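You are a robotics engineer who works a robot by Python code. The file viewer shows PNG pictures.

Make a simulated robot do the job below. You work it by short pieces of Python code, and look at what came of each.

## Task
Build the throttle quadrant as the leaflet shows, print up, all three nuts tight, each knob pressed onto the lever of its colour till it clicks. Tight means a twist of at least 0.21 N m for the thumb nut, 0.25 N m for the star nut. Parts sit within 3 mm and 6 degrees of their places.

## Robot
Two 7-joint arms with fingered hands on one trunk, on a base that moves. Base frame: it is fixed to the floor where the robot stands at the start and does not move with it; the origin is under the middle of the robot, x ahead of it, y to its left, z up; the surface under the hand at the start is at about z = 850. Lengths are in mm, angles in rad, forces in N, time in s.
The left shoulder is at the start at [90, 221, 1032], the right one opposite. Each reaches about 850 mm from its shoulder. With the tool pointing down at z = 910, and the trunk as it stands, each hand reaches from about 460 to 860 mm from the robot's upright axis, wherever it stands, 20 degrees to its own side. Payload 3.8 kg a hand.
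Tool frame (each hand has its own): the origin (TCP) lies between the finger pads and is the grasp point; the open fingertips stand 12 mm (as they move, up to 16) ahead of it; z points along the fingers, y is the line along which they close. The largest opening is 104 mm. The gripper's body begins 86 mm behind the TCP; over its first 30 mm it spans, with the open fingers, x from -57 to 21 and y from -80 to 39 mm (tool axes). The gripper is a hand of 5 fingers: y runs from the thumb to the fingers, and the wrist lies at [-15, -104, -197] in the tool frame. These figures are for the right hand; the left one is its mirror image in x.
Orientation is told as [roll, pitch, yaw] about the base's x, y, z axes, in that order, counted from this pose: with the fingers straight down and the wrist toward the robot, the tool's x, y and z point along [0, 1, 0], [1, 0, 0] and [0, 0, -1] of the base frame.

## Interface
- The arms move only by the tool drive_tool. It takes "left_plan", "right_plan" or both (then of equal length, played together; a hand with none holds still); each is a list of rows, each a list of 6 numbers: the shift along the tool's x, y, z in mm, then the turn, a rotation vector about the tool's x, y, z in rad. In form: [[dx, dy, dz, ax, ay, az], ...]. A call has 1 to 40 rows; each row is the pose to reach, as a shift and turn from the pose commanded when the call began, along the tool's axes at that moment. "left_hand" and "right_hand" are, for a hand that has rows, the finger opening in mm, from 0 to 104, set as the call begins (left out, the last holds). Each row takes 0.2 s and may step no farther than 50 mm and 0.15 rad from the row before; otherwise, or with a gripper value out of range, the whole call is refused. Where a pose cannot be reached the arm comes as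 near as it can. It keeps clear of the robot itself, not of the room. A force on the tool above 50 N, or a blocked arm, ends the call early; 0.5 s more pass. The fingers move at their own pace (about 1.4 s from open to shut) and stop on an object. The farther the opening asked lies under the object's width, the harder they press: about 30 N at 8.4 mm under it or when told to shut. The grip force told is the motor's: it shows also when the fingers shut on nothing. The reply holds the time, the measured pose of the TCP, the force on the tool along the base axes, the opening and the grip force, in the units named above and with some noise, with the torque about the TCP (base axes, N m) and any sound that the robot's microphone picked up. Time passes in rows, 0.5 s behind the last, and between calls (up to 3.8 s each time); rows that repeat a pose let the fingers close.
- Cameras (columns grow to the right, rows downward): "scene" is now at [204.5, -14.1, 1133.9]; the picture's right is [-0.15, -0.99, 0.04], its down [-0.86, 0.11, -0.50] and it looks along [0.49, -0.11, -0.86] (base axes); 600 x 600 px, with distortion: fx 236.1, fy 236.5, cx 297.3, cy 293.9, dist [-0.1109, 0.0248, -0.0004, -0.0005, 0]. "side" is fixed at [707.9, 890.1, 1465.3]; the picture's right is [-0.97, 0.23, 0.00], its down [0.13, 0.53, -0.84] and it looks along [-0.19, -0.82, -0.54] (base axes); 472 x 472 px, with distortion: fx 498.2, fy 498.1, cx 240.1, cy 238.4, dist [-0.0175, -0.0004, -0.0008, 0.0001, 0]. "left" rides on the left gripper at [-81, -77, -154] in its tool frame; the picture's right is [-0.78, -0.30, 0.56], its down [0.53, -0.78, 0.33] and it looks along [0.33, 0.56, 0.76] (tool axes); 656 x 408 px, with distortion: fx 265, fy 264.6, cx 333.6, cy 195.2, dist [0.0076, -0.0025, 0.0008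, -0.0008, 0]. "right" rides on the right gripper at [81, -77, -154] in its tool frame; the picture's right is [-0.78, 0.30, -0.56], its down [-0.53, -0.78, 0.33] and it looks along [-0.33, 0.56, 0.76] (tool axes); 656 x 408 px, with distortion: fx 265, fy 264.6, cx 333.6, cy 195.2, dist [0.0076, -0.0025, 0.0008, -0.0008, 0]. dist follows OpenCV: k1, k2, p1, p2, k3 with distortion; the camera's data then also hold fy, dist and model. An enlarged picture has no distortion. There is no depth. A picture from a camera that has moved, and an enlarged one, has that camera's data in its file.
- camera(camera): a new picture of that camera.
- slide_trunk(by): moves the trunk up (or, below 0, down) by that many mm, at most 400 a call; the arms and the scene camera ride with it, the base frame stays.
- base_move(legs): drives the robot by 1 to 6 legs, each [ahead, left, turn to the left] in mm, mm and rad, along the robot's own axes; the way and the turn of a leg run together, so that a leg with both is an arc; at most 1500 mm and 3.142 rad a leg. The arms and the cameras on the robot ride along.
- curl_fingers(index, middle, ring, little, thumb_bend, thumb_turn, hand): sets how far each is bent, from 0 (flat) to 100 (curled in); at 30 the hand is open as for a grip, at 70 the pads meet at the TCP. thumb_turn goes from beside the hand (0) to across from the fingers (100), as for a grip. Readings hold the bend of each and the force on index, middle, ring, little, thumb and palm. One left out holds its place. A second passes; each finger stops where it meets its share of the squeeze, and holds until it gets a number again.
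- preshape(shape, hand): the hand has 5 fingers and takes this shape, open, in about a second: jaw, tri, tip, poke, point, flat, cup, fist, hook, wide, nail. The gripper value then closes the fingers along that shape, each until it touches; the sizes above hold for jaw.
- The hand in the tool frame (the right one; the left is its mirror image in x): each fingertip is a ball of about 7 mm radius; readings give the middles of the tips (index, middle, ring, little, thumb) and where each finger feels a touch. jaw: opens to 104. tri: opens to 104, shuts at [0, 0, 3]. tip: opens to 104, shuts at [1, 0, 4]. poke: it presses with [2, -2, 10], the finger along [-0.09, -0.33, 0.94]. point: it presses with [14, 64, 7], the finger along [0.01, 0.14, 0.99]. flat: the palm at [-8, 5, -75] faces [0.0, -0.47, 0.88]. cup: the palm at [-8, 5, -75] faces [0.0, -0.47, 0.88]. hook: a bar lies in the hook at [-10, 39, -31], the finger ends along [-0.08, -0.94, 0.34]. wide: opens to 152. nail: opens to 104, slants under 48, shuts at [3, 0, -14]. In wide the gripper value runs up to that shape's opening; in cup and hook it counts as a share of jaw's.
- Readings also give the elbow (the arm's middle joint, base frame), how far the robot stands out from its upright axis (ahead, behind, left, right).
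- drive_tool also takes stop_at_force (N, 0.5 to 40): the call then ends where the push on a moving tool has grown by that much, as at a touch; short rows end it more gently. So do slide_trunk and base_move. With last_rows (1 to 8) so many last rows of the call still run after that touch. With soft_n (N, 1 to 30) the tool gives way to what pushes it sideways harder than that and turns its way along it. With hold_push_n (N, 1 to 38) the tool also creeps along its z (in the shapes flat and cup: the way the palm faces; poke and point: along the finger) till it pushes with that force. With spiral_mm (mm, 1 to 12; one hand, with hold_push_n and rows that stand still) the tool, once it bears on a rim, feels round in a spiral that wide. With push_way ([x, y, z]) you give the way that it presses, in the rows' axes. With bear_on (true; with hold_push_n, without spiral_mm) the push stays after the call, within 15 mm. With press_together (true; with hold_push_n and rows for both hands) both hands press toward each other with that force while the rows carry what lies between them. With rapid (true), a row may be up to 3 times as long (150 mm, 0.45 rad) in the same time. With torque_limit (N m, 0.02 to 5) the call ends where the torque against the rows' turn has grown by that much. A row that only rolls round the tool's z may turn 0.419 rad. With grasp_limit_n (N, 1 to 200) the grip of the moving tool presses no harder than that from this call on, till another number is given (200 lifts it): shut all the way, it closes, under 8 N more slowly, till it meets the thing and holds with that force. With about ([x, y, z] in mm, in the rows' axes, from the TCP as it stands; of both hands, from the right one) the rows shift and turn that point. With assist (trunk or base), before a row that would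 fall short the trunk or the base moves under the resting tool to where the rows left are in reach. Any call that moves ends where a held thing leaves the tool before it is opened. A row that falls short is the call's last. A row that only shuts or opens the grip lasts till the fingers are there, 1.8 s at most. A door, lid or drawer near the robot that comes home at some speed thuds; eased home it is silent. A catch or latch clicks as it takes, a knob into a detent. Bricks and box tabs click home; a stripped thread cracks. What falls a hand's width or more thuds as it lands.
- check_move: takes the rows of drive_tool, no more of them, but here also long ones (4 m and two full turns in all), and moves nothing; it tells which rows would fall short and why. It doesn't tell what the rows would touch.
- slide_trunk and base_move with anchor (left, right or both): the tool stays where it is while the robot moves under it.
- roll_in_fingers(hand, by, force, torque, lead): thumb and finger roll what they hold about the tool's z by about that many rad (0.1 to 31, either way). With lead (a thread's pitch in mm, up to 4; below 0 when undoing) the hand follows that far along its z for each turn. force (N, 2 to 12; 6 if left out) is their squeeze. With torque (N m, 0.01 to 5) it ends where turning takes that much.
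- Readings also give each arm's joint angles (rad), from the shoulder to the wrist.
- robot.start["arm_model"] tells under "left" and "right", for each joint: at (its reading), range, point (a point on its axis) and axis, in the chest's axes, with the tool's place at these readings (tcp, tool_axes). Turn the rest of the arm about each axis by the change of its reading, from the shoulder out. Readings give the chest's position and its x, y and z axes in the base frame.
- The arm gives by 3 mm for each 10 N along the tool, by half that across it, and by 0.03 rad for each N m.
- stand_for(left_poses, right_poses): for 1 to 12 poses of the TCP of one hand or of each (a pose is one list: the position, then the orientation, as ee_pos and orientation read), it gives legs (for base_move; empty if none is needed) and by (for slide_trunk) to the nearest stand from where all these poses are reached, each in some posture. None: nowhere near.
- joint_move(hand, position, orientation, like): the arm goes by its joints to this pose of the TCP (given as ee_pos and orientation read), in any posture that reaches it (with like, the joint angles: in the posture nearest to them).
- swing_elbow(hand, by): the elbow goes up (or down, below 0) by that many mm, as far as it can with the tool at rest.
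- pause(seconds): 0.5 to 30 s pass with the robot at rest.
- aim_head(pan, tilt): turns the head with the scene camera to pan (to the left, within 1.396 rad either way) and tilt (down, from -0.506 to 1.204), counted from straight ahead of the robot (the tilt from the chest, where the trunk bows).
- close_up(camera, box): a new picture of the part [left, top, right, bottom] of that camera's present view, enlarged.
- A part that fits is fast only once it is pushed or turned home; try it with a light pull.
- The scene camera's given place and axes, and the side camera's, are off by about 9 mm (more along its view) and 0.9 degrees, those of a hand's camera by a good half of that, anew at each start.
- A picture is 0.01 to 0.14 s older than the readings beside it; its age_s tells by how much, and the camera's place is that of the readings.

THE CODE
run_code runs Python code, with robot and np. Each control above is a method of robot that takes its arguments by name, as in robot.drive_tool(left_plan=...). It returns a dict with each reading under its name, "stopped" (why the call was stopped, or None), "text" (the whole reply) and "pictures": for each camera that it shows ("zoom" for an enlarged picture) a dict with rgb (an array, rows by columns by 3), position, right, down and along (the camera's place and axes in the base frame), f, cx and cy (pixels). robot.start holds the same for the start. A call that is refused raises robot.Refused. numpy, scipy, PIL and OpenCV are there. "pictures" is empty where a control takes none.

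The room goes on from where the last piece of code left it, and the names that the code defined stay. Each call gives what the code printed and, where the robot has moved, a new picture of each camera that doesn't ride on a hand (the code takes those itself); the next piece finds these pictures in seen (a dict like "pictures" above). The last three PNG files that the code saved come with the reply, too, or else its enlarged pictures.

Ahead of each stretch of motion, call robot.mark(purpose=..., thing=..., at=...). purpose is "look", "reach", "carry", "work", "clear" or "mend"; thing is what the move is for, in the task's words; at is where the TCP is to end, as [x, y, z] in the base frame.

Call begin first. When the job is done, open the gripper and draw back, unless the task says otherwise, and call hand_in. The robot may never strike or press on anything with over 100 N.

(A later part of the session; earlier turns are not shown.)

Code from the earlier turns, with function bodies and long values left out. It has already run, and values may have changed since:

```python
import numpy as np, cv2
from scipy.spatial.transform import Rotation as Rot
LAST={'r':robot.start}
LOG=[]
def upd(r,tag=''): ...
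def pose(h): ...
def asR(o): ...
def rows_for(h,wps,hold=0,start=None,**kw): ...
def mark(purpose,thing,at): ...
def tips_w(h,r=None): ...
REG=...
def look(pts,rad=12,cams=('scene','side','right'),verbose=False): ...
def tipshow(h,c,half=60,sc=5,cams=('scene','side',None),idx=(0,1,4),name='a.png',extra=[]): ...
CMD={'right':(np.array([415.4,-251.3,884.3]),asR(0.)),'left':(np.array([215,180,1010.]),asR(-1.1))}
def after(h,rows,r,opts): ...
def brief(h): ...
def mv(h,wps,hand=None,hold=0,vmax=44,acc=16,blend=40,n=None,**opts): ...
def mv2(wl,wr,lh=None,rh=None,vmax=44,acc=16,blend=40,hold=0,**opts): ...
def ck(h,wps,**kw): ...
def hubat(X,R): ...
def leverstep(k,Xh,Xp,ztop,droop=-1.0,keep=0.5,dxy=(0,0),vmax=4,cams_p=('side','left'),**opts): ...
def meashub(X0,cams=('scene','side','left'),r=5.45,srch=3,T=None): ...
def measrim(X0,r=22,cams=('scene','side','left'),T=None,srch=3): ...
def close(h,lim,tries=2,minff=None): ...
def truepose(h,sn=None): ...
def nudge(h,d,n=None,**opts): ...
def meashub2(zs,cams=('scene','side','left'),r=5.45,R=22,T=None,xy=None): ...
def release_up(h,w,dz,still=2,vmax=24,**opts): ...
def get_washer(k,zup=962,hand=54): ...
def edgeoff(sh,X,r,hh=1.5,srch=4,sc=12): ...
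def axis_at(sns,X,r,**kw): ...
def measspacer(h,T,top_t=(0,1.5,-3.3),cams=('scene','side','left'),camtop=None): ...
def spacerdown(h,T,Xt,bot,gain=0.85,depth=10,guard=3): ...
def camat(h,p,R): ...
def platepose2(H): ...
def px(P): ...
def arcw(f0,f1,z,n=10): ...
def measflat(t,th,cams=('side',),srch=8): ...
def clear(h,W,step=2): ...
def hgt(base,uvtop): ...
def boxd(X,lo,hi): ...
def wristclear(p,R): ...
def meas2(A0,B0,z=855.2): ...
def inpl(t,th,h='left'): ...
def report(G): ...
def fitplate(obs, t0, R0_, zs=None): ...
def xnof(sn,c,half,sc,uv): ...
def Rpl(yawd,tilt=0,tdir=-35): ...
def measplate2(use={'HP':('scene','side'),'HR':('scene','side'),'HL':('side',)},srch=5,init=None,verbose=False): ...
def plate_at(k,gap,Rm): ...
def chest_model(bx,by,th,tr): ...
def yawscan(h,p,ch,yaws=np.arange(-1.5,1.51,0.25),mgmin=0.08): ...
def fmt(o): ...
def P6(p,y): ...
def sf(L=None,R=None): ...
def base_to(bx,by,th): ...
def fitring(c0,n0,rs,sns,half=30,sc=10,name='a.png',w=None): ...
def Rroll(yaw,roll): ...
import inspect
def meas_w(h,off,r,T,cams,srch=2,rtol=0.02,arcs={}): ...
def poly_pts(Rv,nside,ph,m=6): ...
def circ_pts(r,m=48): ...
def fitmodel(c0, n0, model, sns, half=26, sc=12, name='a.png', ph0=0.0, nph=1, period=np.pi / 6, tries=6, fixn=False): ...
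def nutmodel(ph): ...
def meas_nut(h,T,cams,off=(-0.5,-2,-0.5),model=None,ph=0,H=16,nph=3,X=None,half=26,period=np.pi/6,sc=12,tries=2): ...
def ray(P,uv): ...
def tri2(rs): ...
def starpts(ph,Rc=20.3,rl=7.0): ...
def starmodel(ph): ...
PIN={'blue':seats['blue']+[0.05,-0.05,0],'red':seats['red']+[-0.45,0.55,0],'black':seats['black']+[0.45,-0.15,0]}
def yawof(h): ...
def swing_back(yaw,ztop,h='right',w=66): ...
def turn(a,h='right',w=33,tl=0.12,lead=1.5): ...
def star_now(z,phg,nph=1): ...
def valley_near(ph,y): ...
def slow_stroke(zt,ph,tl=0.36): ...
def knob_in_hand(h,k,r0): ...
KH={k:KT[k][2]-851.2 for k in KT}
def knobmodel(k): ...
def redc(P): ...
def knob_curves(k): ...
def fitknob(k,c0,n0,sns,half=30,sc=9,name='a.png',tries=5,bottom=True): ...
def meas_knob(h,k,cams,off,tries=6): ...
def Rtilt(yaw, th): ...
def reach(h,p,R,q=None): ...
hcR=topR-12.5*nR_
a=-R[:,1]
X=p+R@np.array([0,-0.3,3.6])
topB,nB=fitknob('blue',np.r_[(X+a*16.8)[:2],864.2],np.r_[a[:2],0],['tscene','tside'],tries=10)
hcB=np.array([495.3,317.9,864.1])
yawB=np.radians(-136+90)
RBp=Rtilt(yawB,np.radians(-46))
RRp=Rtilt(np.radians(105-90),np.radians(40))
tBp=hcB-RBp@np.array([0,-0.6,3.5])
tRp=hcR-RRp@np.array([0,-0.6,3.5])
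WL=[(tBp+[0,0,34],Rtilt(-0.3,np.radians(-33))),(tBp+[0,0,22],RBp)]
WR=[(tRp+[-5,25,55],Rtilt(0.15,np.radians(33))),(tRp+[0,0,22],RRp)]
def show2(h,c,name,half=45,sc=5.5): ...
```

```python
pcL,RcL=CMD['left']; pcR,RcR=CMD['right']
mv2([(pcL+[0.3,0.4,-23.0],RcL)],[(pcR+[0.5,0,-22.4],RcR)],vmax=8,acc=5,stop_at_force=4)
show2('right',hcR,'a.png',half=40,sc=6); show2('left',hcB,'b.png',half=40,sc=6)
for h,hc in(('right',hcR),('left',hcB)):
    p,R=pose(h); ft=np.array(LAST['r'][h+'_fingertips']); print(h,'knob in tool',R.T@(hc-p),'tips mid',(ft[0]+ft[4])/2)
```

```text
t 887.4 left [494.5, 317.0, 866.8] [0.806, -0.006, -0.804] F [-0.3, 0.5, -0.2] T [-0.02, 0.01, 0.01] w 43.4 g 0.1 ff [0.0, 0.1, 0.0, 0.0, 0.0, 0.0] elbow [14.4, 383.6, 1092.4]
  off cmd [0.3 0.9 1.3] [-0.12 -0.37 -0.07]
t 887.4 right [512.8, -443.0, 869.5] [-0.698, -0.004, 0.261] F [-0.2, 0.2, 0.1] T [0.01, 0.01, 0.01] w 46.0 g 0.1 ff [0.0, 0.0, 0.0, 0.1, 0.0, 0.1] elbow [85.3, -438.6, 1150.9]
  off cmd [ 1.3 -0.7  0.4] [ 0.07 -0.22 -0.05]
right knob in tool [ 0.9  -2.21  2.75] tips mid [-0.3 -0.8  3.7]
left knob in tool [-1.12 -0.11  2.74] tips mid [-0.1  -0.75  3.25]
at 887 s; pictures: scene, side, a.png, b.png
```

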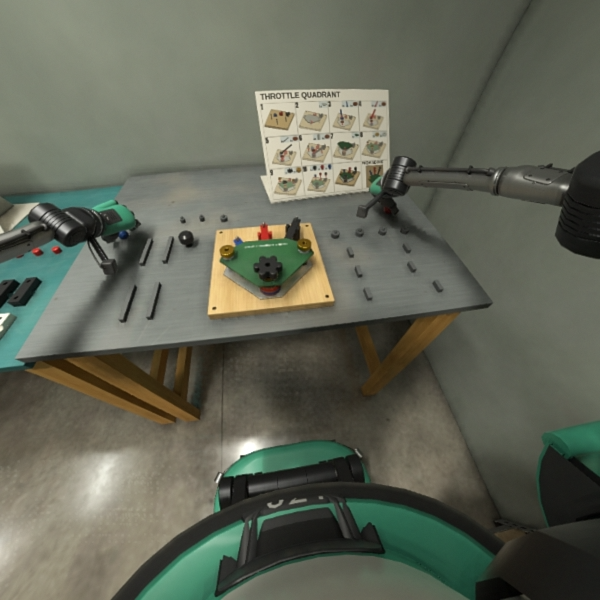

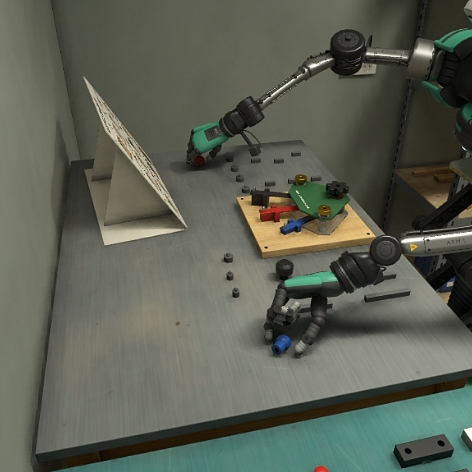

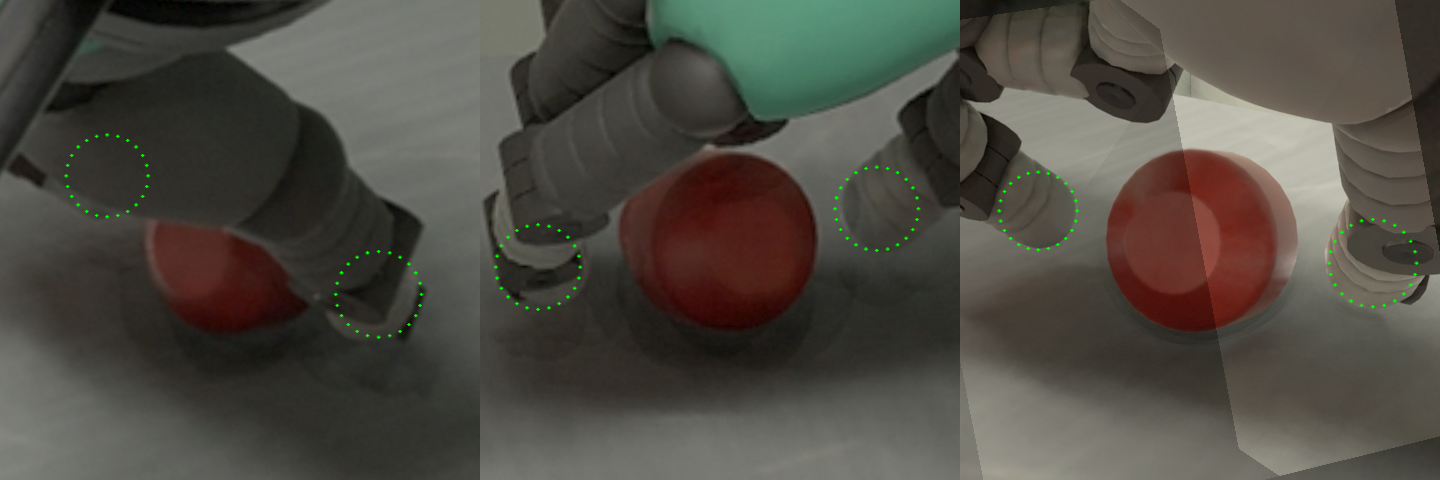

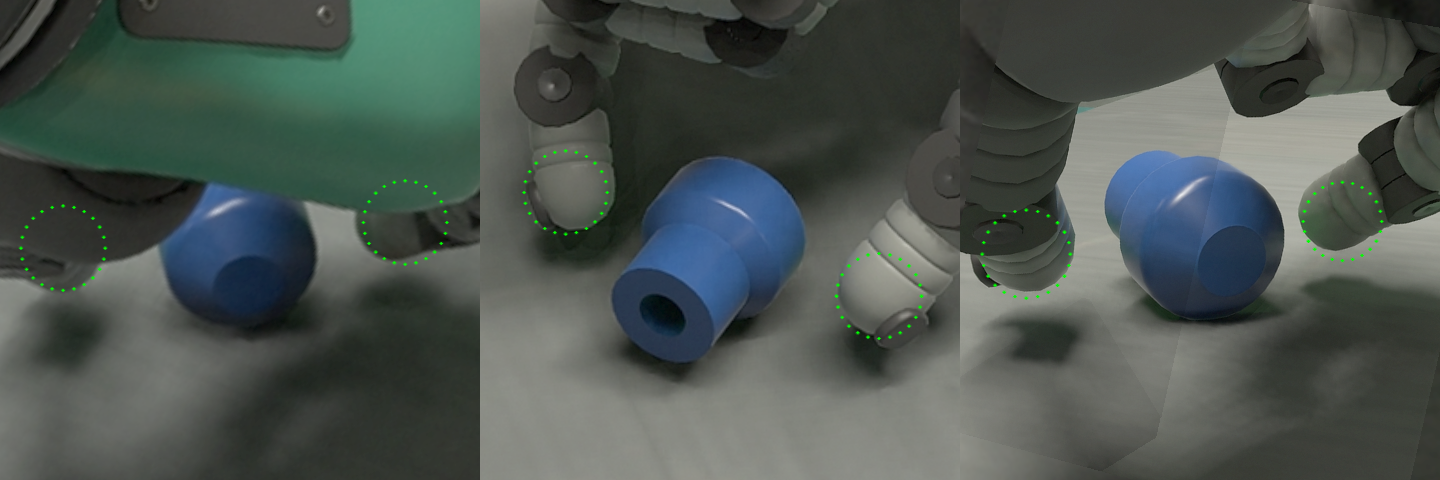

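```python
r=upd(robot.drive_tool(left_plan=[[0.]*6]*2,right_plan=[[0.]*6]*2,left_hand=0,right_hand=0,grasp_limit_n=5)); brief('left'); brief('right')
def ft(h): r=LAST['r']; print('   ',h,'tips',r[h+'_fingertips'][0],r[h+'_fingertips'][4],'touch',[t for t in r.get(h+'_touch',[]) if t])
ft('left'); ft('right')
if min(r['left_finger forces'][4],r['right_finger forces'][4])>3:
    pcL,RcL=CMD['left']; pcR,RcR=CMD['right']
    mv2([(pcL+[0,0,15],RcL)],[(pcR+[0,0,15],RcR)],vmax=6,acc=4); ft('left'); ft('right')
for h,nm in(('right','a.png'),('left','b.png')):
    p,R=pose(h); show2(h,p+R@[0,0,3.5],nm,half=40,sc=6)
```

```text
t 889.3 left [494.7, 316.8, 866.7] [0.806, -0.006, -0.804] F [0.12, -0.09, 0.22] T [0.01, -0.04, -0.02] w 22.4 g 4.8 ff [4.4, 0.1, 0.0, 0.0, 4.3, 0.0] elbow [14.4, 383.6, 1092.4]
t 889.3 right [513.1, -443.0, 869.0] [-0.696, -0.003, 0.261] F [0.16, -0.03, 0.04] T [0.01, 0.02, 0.0] w 25.8 g 5.0 ff [5.1, 0.0, 0.0, 0.0, 5.0, 0.0] elbow [83.8, -439.0, 1146.4]
    left tips [0.4, 15.9, 3.6] [-0.7, -20.9, 3.2] touch [[-1.4, 10.9, 5.1], [0.3, -13.8, 3.6]]
    right tips [-0.3, 18.6, 4.3] [-0.2, -21.7, 2.6] touch [[-1.2, 13.5, 3.9], [-0.3, -15.9, 2.8]]
t 890.6 left [494.3, 316.8, 880.7] [0.806, -0.006, -0.804] F [0.3, 0.6, -0.7] T [-0.02, 0.01, 0.01] w 22.6 g 5.6 ff [4.4, 0.1, 0.0, 0.1, 4.3, 0.1] elbow [16.6, 382.8, 1098.7]
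  off cmd [0.1 0.7 0.2] [-0.12 -0.37 -0.07]
t 890.6 right [511.6, -442.5, 883.2] [-0.696, -0.003, 0.261] F [-0.2, 0.5, -1.2] T [0.01, 0.0, -0.02] w 25.4 g 4.8 ff [5.0, 0.1, 0.0, 0.0, 4.9, 0.0] elbow [83.9, -440.5, 1152.6]
  off cmd [ 0.1 -0.2 -0.9] [ 0.16 -0.13 -0.05]
    left tips [-0.3, 15.5, 4.2] [-0.7, -20.9, 3.2] touch [[-0.4, 10.6, 5.3], [-1.0, -15.2, 4.3]]
    right tips [-0.3, 18.6, 4.3] [-0.2, -21.7, 2.6] touch [[-1.1, 13.6, 3.6], [-0.1, -15.4, 2.3]]
at 891 s; pictures: scene, side, a.png, b.png
```

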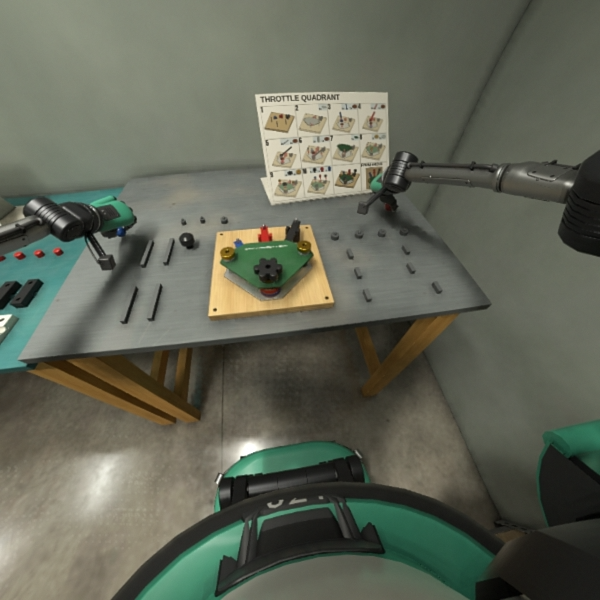

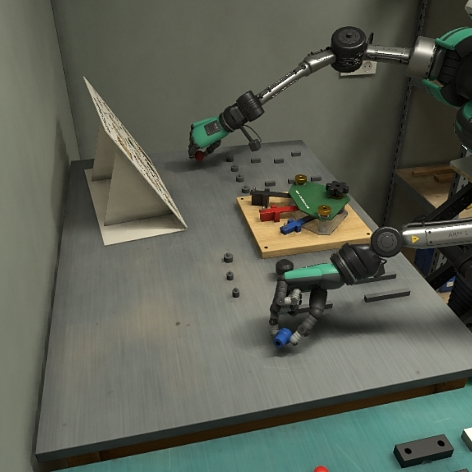

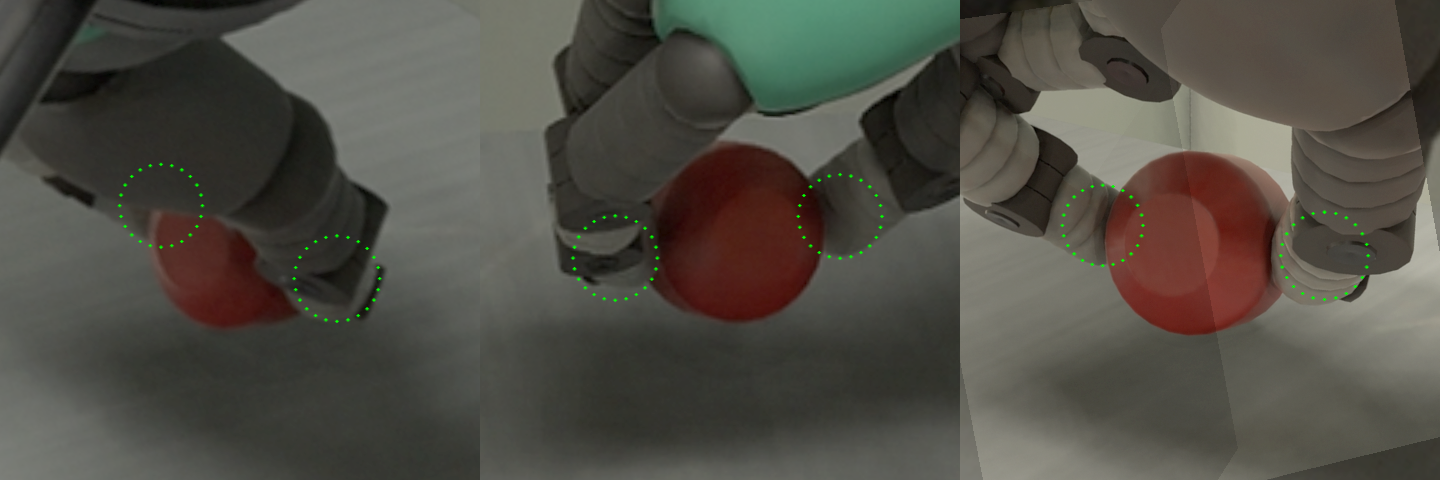

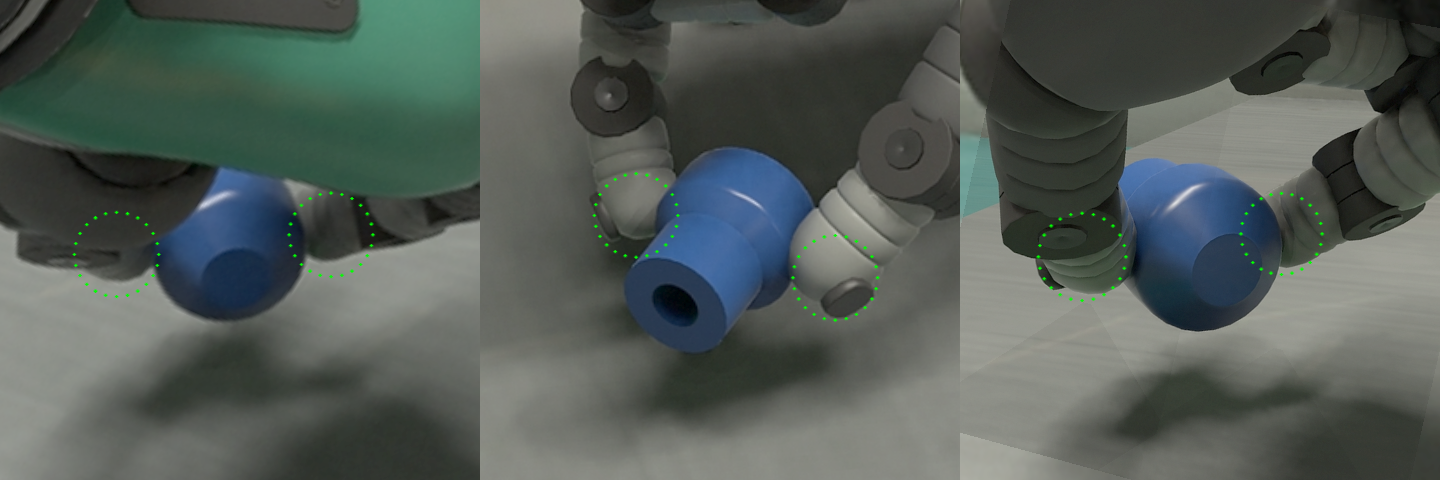

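```python
pc,Rc=CMD['right']
RRq=Rtilt(0.2,np.radians(-33))
tRq=PIN['red']+[0,0,7+23.1-1.3]-RRq@np.array([0,-1.6,3.5])
WR=[(pc+[0,8,28],Rtilt(0.26,np.radians(33)),0.8),(np.array([495,-290,955.]),Rtilt(0.24,np.radians(0))),(np.array([460,-120,965.]),Rtilt(0.2,np.radians(-28))),(tRq+[2,-4,18],RRq),(tRq,RRq,0.5)]
clear('right',WR,3); _=ck('right',WR)
mark('carry','red knob',tRq)
mv('right',WR,vmax=30,acc=8,blend=20); ft('right'); ft('left')
REG['right']=['FL','FR','NL']
top,n,B=meas_knob('right','red',('scene','side'),np.array([0,-1.6,3.5])+13.8*np.array([0.545,0,-0.839]),tries=10)
```

```text
0 tcp [ 511. -441.  889.] wrist [ 382. -360. 1053.] cam [ 396. -307.  959.] err 0.0 mg 0.55 elbow [  78. -447. 1146.]
3 tcp [ 505. -380.  928.] wrist [ 391. -352. 1118.] cam [ 398. -273. 1044.] err 0.0 mg 0.86 elbow [  76. -450. 1142.]
6 tcp [ 492. -275.  955.] wrist [ 396. -322. 1151.] cam [ 399. -220. 1112.] err 0.0 mg 1.01 elbow [  86. -435. 1133.]
9 tcp [ 466. -151.  963.] wrist [ 383. -261. 1139.] cam [ 388. -153. 1136.] err 0.0 mg 0.97 elbow [  94. -418. 1109.]
12 tcp [425. -70. 946.] wrist [ 347. -208. 1103.] cam [ 352. -100. 1119.] err 0.0 mg 0.96 elbow [  91. -415. 1081.]
13 tcp [424. -68. 939.] wrist [ 346. -206. 1096.] cam [ 352.  -99. 1112.] err 0.0 mg 0.95 elbow [  91. -414. 1076.]
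[ 1.47  0.55 -1.3   1.36  1.38 -0.82  0.75]
14 rows: every row is in reach
t 895.0 right [423.8, -67.4, 938.8] [0.575, -0.001, 0.199] F [0.2, 0.2, -0.9] T [-0.01, 0.0, 0.0] w 25.4 g 4.9 ff [4.8, 0.0, 0.0, 0.0, 4.8, 0.0] elbow [95.2, -416.4, 1142.9]
  off cmd [-0.   0.5 -0. ] [-0.04 -0.07 -0.06]
    right tips [-0.3, 18.6, 4.3] [-0.2, -21.7, 2.6] touch [[-1.2, 12.8, 4.5], [-0.4, -16.1, 3.3]]
    left tips [-0.3, 15.5, 4.2] [0.6, -19.8, 2.2] touch [[-1.6, 11.3, 5.0], [-0.3, -13.9, 3.3]]
red top [420.45 -66.12 947.7 ] bottom [420.75 -64.8  912.08] n [-0.01 -0.04  1.  ] tilt 2.2 dir -102 cost -0.603
bottom off pin [-1.14  1.56  4.98] top off [-1.43  0.25 40.6 ] top in tool [ 6.45 -3.02 -6.43]
at 895 s; pictures: scene, side, a.png
```

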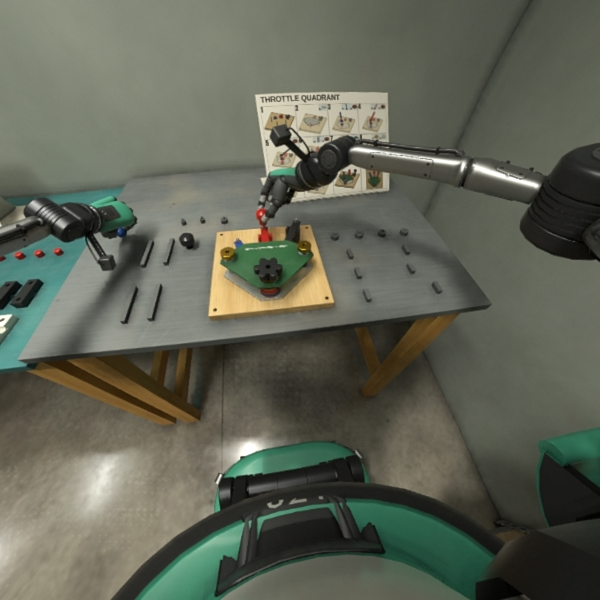

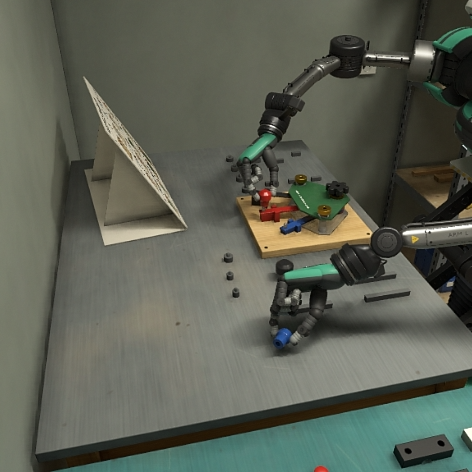

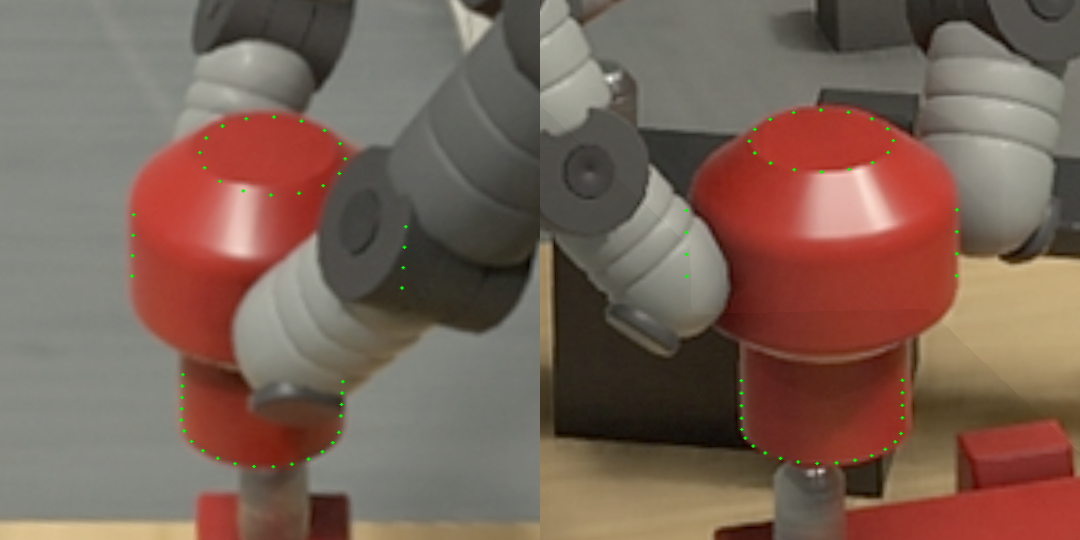

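```python
src=inspect.getsource(fitknob).replace('arc(9,','arc(9.15,').replace('line(9,','line(9.15,'); exec(src)
top,n=fitknob('red',top,n,['tscene','tside'],tries=6); B=top-KH['red']*n; print(B-PIN['red'])
def square_over(h,k,B,n,gap,gain=0.9,keep=0.8):
    pc,Rc=CMD[h]; pm,Rm=pose(h)
    rv=np.cross(n,[0,0,1.])*gain; Q=Rot.from_rotvec(rv).as_matrix()
    target=PIN[k]+[0,0,gap]
    pn=pc+(target+Q@(pm-B)-pm); pn[:2]+=(1-keep)*(pm-pc)[:2]
    return mv(h,[(pn,Q@Rc)],vmax=2.5,acc=3,stop_at_force=3)
offR=pose('right')[1].T@(top-pose('right')[0])
square_over('right','red',B,n,1.8)
top,n,B=meas_knob('right','red',('scene','side'),offR,tries=8)
```

```text
red top [420.48 -66.04 947.86] bottom [420.7  -64.82 912.23] n [-0.01 -0.03  1.  ] tilt 2.0 dir -100 cost -0.624
[-1.18  1.54  5.13]
t 896.3 right [425.1, -69.5, 935.6] [0.548, 0.008, 0.198] F [-0.3, 0.2, 0.0] T [0.01, -0.03, -0.01] w 25.4 g 5.1 ff [4.9, 0.0, 0.0, 0.0, 4.8, 0.1] elbow [98.6, -413.3, 1144.0]
  off cmd [-0.1 -1.   0. ] [ 0.1  -0.19 -0.11]
red top [422.29 -66.97 945.34] bottom [422.23 -67.15 909.7 ] n [0.   0.01 1.  ] tilt 0.3 dir 72 cost -0.636
bottom off pin [ 0.34 -0.78  2.6 ] top off [ 0.4  -0.61 38.24] top in tool [ 7.65 -2.34 -6.72]
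at 896 s; pictures: scene, side, a.png
```

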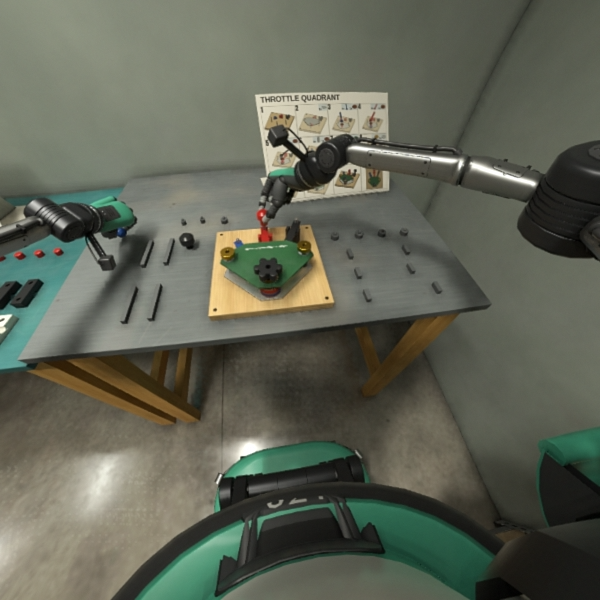

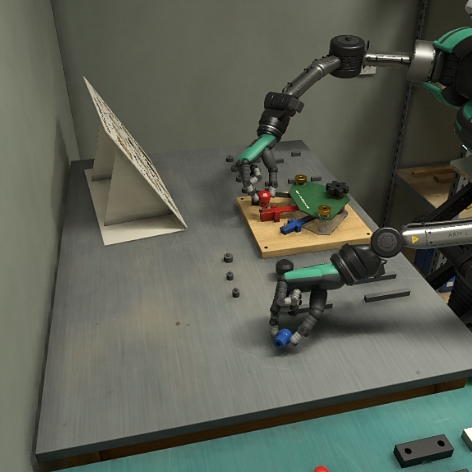

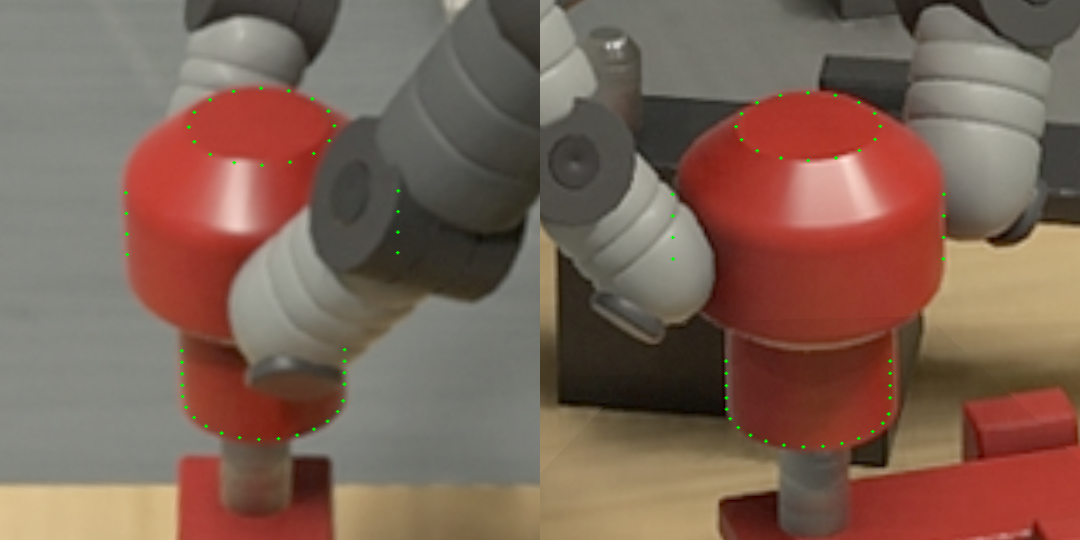

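```python
pc,Rc=CMD['right']; d=np.array([-0.2,0.5,0])
mv('right',[(pc+d+[0,0,-1.2],Rc,0.6),(pc+d+[0,0,-6.2],Rc)],vmax=1.6,acc=2,blend=0.5,stop_at_force=2); ft('right')
top,n,B=meas_knob('right','red',('scene','side'),(7.2,-2.5,-6.7),tries=8)
```

```text
t 897.7 right [425.6, -67.9, 929.0] [0.548, 0.008, 0.198] F [-0.5, 0.1, -0.6] T [-0.02, -0.02, -0.01] w 24.6 g 5.0 ff [4.0, 0.0, 0.0, 0.0, 4.1, 0.0] elbow [96.1, -410.4, 1142.2]
  off cmd [ 0.6  0.1 -0.4] [ 0.1  -0.19 -0.11]
    right tips [0.0, 16.0, 4.1] [0.2, -21.2, 2.6] touch [[-0.5, 13.6, 5.0], [-0.5, -16.0, 2.6]]
red top [422.5  -66.48 939.72] bottom [421.75 -66.19 904.09] n [ 0.02 -0.01  1.  ] tilt 1.3 dir -22 cost -0.588
bottom off pin [-0.13  0.18 -3.01] top off [ 0.62 -0.12 32.62] top in tool [ 7.28 -2.84 -8.09]
at 898 s; pictures: scene, side, a.png
```

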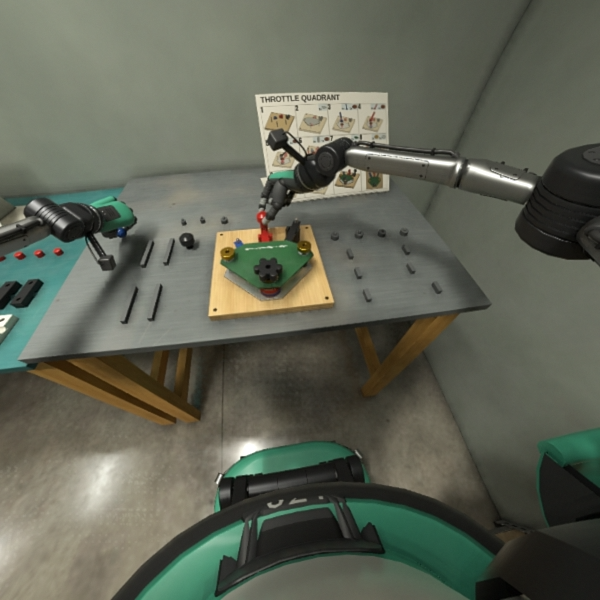

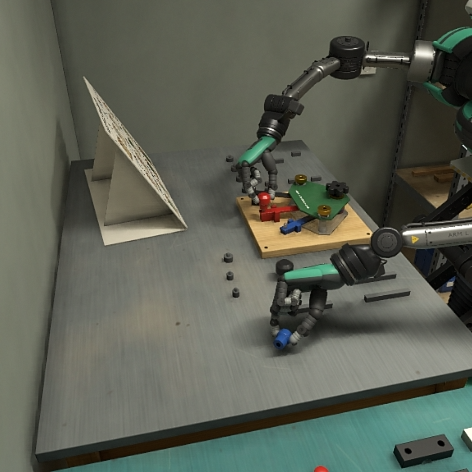

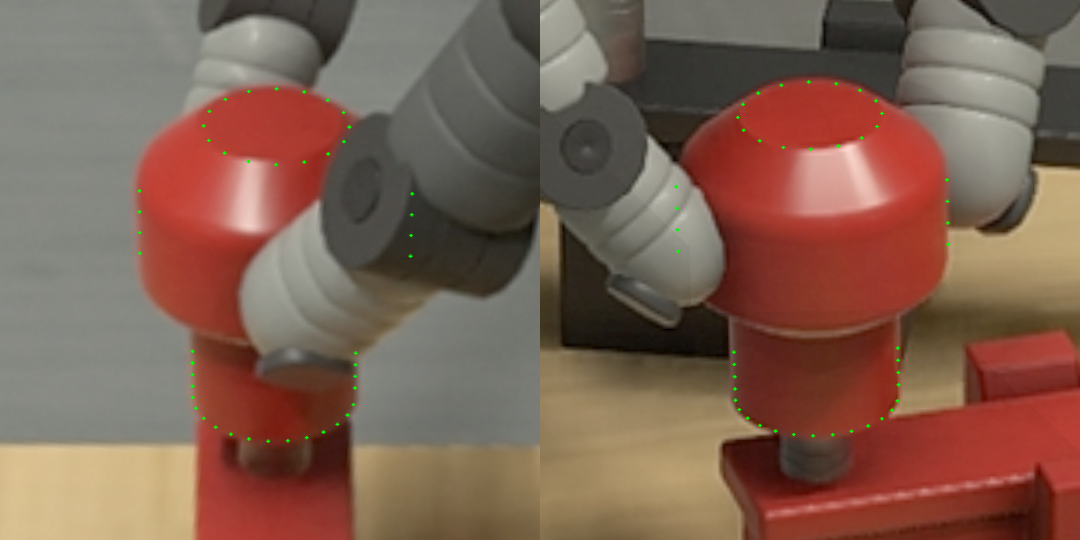

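```python
pc,Rc=CMD['right']; d=np.array([-0.3,0.0,0])
mv('right',[(pc+d+[0,0,-4.5],Rc)],vmax=1.4,acc=2,stop_at_force=2); ft('right')
top,n,B=meas_knob('right','red',('scene','side'),(7.2,-2.7,-8.0),tries=8)
```

```text
t 899.1 right [425.4, -67.5, 926.2] [0.548, 0.008, 0.198] F [0.3, 0.4, -0.8] T [0.0, 0.0, -0.02] w 23.5 g 4.9 ff [2.9, 0.0, 0.0, 0.0, 2.6, 0.0] elbow [101.3, -411.0, 1143.6]
  STOPPED: stopped in row 4 (left hand): the held thing left the tool; the commanded pose is now the measured one
  > stopped in row 4 (left hand): the held thing left the tool; the commanded pose is now the measured one
  (cmd reset; off [0.7 0.5 1.3] )
    right tips [-0.4, 14.5, 3.4] [0.7, -18.5, 1.1] touch [[0.0, 13.1, 3.4], [-0.7, -16.1, 1.5]]
red top [422.62 -65.77 934.65] bottom [421.34 -66.21 899.03] n [0.04 0.01 1.  ] tilt 2.2 dir 19 cost -0.599
bottom off pin [-0.54  0.16 -8.07] top off [ 0.74  0.59 27.55] top in tool [ 6.3  -2.45 -6.03]
at 899 s; pictures: scene, side, a.png
```

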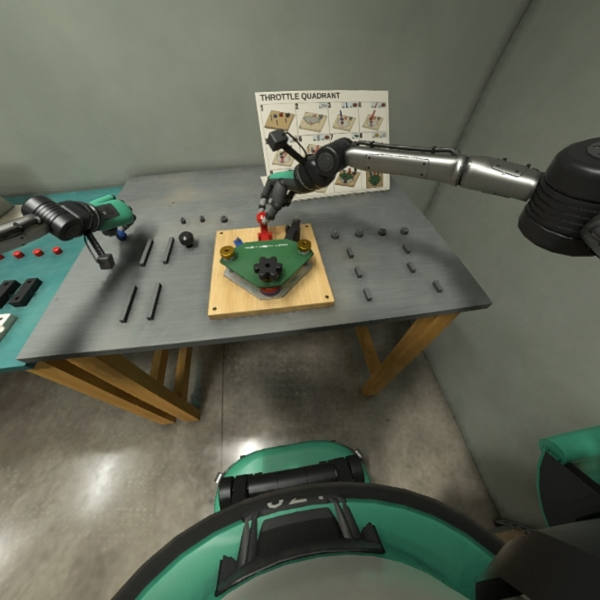

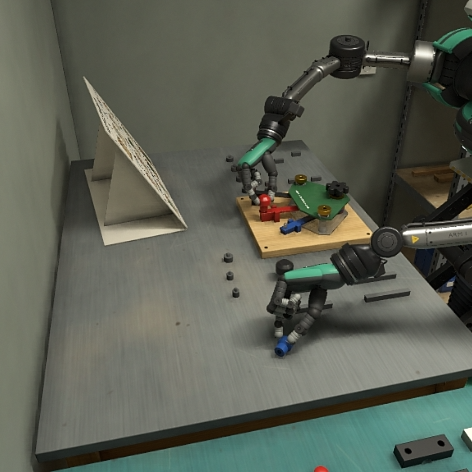

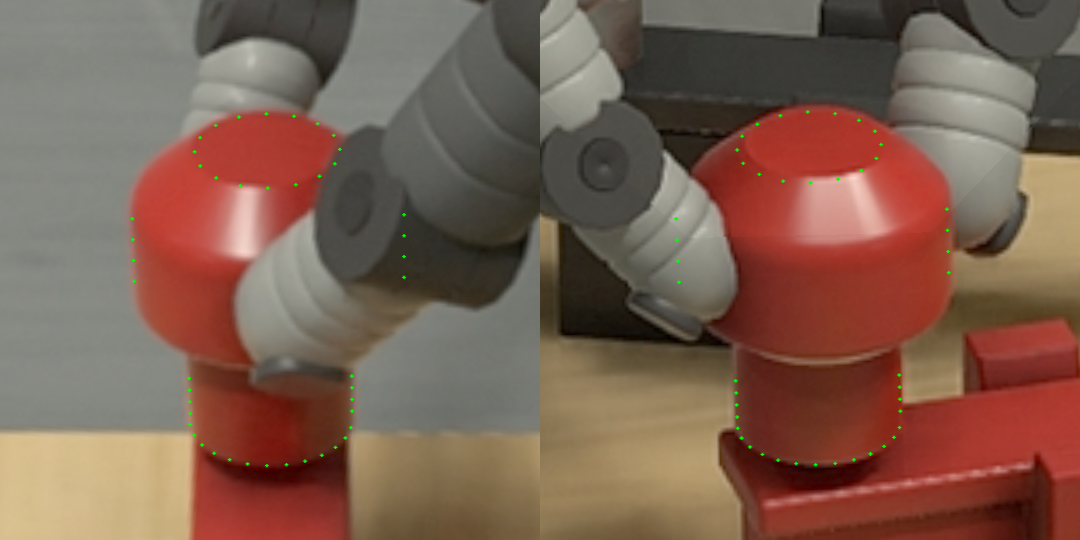

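```python
for nm,rr in LOG[-7:]:
    print(rr['t'],nm,rr['trunk travel left (down, up)'])
    for h in('left','right'):
        f=rr[h+'_fingertips']; print('   ',h,rr[h+'_ee_pos'],rr[h+'_gripper_width'],rr[h+'_grip_force'],[f[i] for i in(0,4)],rr[h+'_bend'],[rr[h+'_finger forces'][i] for i in (0,1,4)],[t for t in rr.get(h+'_touch',[]) if t])
p,R=pose('right'); show2('right',p+R@[0,0,3.5],'a.png',half=36,sc=7)
show2('left',hcB+[0,0,6],'b.png',half=45,sc=5.5)
```

```text
887.4 mv2 [-213.0, 243.0]
    left [494.5, 317.0, 866.8] 43.4 0.1 [[-0.4, 28.2, 3.7], [0.2, -29.7, 2.8]] [53.0, 93.0, 95.0, 96.0, 52.0, 100.0] [0.0, 0.1, 0.0] []
    right [512.8, -443.0, 869.5] 46.0 0.1 [[-0.4, 29.8, 4.0], [-0.2, -31.4, 3.4]] [52.0, 93.0, 95.0, 96.0, 52.0, 100.0] [0.0, 0.0, 0.0] []
889.3  [-213.0, 243.0]
    left [494.7, 316.8, 866.7] 22.4 4.8 [[0.4, 15.9, 3.6], [-0.7, -20.9, 3.2]] [63.0, 97.0, 99.0, 100.0, 60.0, 100.0] [4.4, 0.1, 4.3] [[-1.4, 10.9, 5.1], [0.3, -13.8, 3.6]]
    right [513.1, -443.0, 869.0] 25.8 5.0 [[-0.3, 18.6, 4.3], [-0.2, -21.7, 2.6]] [61.0, 98.0, 99.0, 100.0, 59.0, 100.0] [5.1, 0.0, 5.0] [[-1.2, 13.5, 3.9], [-0.3, -15.9, 2.8]]
890.6 mv2 [-213.0, 243.0]
    left [494.3, 316.8, 880.7] 22.6 5.6 [[-0.3, 15.5, 4.2], [-0.7, -20.9, 3.2]] [63.0, 99.0, 100.0, 100.0, 60.0, 100.0] [4.4, 0.1, 4.3] [[-0.4, 10.6, 5.3], [-1.0, -15.2, 4.3]]
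    right [511.6, -442.5, 883.2] 25.4 4.8 [[-0.3, 18.6, 4.3], [-0.2, -21.7, 2.6]] [61.0, 100.0, 100.0, 100.0, 59.0, 100.0] [5.0, 0.1, 4.9] [[-1.1, 13.6, 3.6], [-0.1, -15.4, 2.3]]
895.0 mv right [-213.0, 243.0]
    left [494.7, 316.6, 881.0] 21.4 5.3 [[-0.3, 15.5, 4.2], [0.6, -19.8, 2.2]] [62.0, 99.0, 100.0, 100.0, 60.0, 100.0] [3.9, 0.0, 3.9] [[-1.6, 11.3, 5.0], [-0.3, -13.9, 3.3]]
    right [423.8, -67.4, 938.8] 25.4 4.9 [[-0.3, 18.6, 4.3], [-0.2, -21.7, 2.6]] [61.0, 100.0, 100.0, 100.0, 59.0, 100.0] [4.8, 0.0, 4.8] [[-1.2, 12.8, 4.5], [-0.4, -16.1, 3.3]]
896.3 mv right [-213.0, 243.0]
    left [494.6, 316.7, 881.0] 21.3 5.2 [[-0.1, 16.5, 3.2], [-1.1, -19.9, 3.7]] [62.0, 99.0, 100.0, 100.0, 60.0, 100.0] [4.0, 0.0, 3.8] [[0.3, 11.0, 4.6], [-0.7, -14.2, 4.5]]
    right [425.1, -69.5, 935.6] 25.4 5.1 [[-0.3, 18.6, 4.3], [-0.2, -21.7, 2.6]] [61.0, 100.0, 100.0, 100.0, 59.0, 100.0] [4.9, 0.0, 4.8] [[-1.1, 14.0, 4.6], [-0.6, -16.2, 2.7]]
897.7 mv right [-213.0, 243.0]
    left [494.6, 316.7, 881.0] 20.4 4.4 [[-0.5, 13.3, 2.6], [-0.8, -18.7, 3.2]] [65.0, 99.0, 100.0, 100.0, 61.0, 100.0] [3.6, 0.1, 3.8] [[-1.1, 10.3, 3.8], [-0.6, -14.9, 2.9]]
    right [425.6, -67.9, 929.0] 24.6 5.0 [[0.0, 16.0, 4.1], [0.2, -21.2, 2.6]] [63.0, 100.0, 100.0, 100.0, 59.0, 100.0] [4.0, 0.0, 4.1] [[-0.5, 13.6, 5.0], [-0.5, -16.0, 2.6]]
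899.1 mv right [-214.0, 242.0]
    left [494.7, 314.8, 881.9] 6.0 0.1 [[-1.3, 9.5, 5.4], [-0.4, -15.6, 2.4]] [67.0, 93.0, 95.0, 96.0, 66.0, 100.0] [0.0, 0.1, 0.1] []
    right [425.4, -67.5, 926.2] 23.5 4.9 [[-0.4, 14.5, 3.4], [0.7, -18.5, 1.1]] [64.0, 100.0, 100.0, 100.0, 60.0, 100.0] [2.9, 0.0, 2.6] [[0.0, 13.1, 3.4], [-0.7, -16.1, 1.5]]
at 899 s; pictures: a.png, b.png
```

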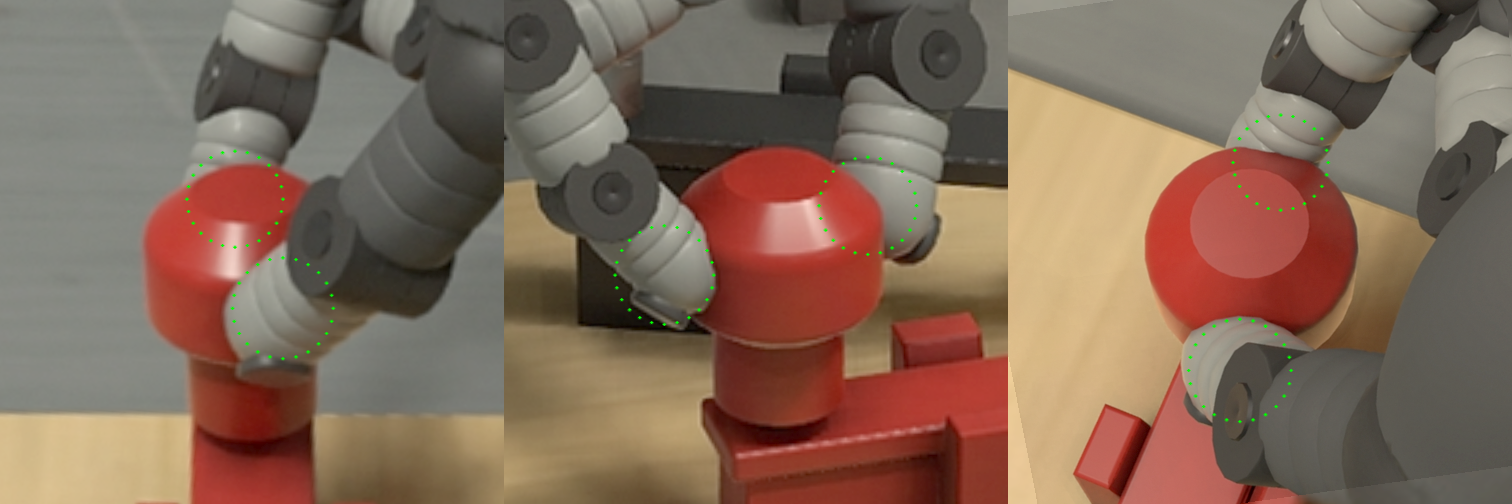

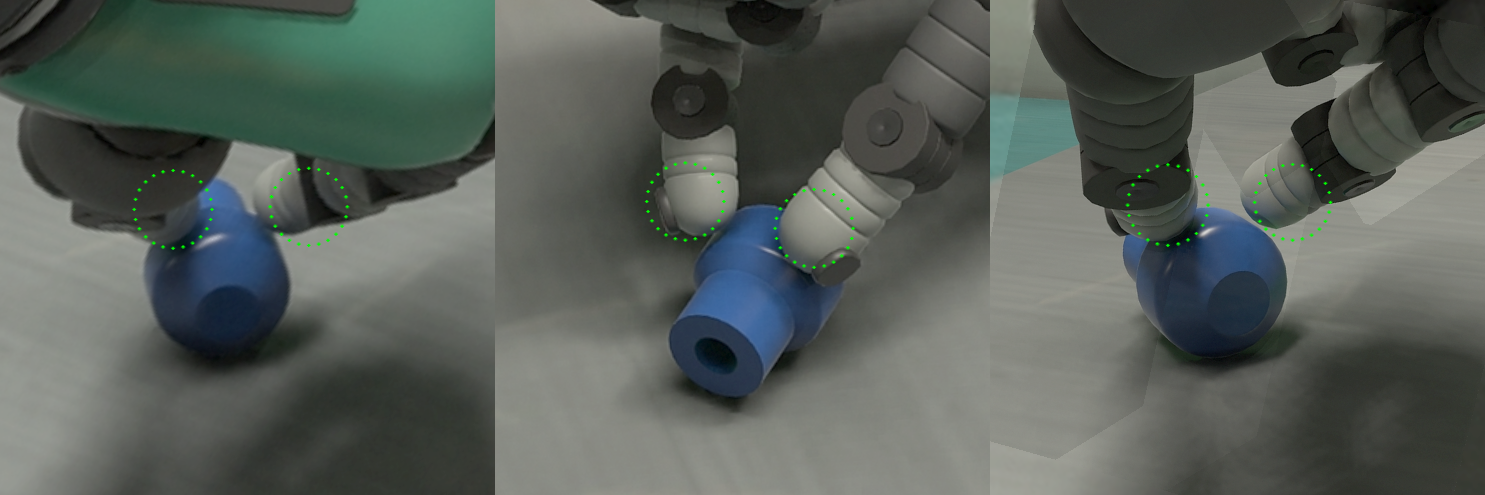

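```python
CMD['right']=pose('right'); pc,Rc=CMD['right']
def Rpoke(h,yaw):
    f=np.array([-0.09 if h=='right' else 0.09,-0.33,0.94]); f/=np.linalg.norm(f); R0=asR(yaw); d=R0@f
    ax=np.cross(d,[0,0,-1.]); return Rot.from_rotvec(ax/np.linalg.norm(ax)*np.arcsin(np.linalg.norm(ax))).as_matrix()@R0
RP=Rpoke('right',0.3); topr=np.r_[PIN['red'][:2],934.7]
tP=topr+[0,0,28]-RP@np.array([2,-2,10.])
mark('clear','red knob',tP)
W=[(pc+[0,-2,24],Rc,0.7),(tP,RP)]
rows=[[0.]*6]*2+rows_for('right',W,start=CMD['right'],vmax=14,acc=8,blend=8)
print(robot.check_move(right_plan=rows)['text'].split('\n')[0][:200])
r=upd(robot.drive_tool(right_plan=rows,right_hand=46)); brief('right'); after('right',rows,r,{})
r=upd(robot.preshape(shape='poke',hand='right')); brief('right'); print(r['right_fingertips'])
look([topr-[0,0,10],topr+[0,0,30]],34,('scene','side'))
top,n=fitknob('red',topr,[0,0,1],['tscene','tside'],tries=6,name='b.png'); print('bottom off pin',top-KH['red']*n-PIN['red'])
tipshow('right',topr+[0,0,22],half=55,sc=4.5,idx=(0,))
print('tip in world',tips_w('right')[0])
```

```text
every row is in reach
t 904.6 right [421.1, -69.8, 972.3] [0.095, -0.333, 0.282] F [0.2, -0.2, 0.0] T [0.03, 0.01, -0.02] w 45.8 g 0.0 ff [0.0, 0.0, 0.0, 0.1, 0.0, 0.0] elbow [90.4, -412.6, 1190.8]
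  off cmd [-0.3 -0.2 -0.3] [-0.07  0.17 -0.11]
t 906.2 right [421.0, -69.8, 972.2] [0.096, -0.333, 0.28] F [-0.1, 1.2, 0.4] T [0.0, -0.01, -0.02] w 0.0 g 0.1 ff [0.0, 0.0, 0.0, 0.0, 0.0, 0.0] elbow [90.4, -412.6, 1190.8]
[[1.0, 11.2, 6.7], [-9.1, -2.8, -45.6], [-25.3, -7.0, -52.8], [-37.8, -8.8, -55.3], [36.1, 40.0, -30.1]]
red top [421.71 -66.16 932.54] bottom [421.44 -66.1  896.9 ] n [ 0.01 -0.    1.  ] tilt 0.5 dir -13 cost -0.601
bottom off pin [ -0.45   0.27 -10.2 ]
tip in world [432.78 -64.71 969.65]
at 906 s; pictures: scene, side, b.png, a.png
```

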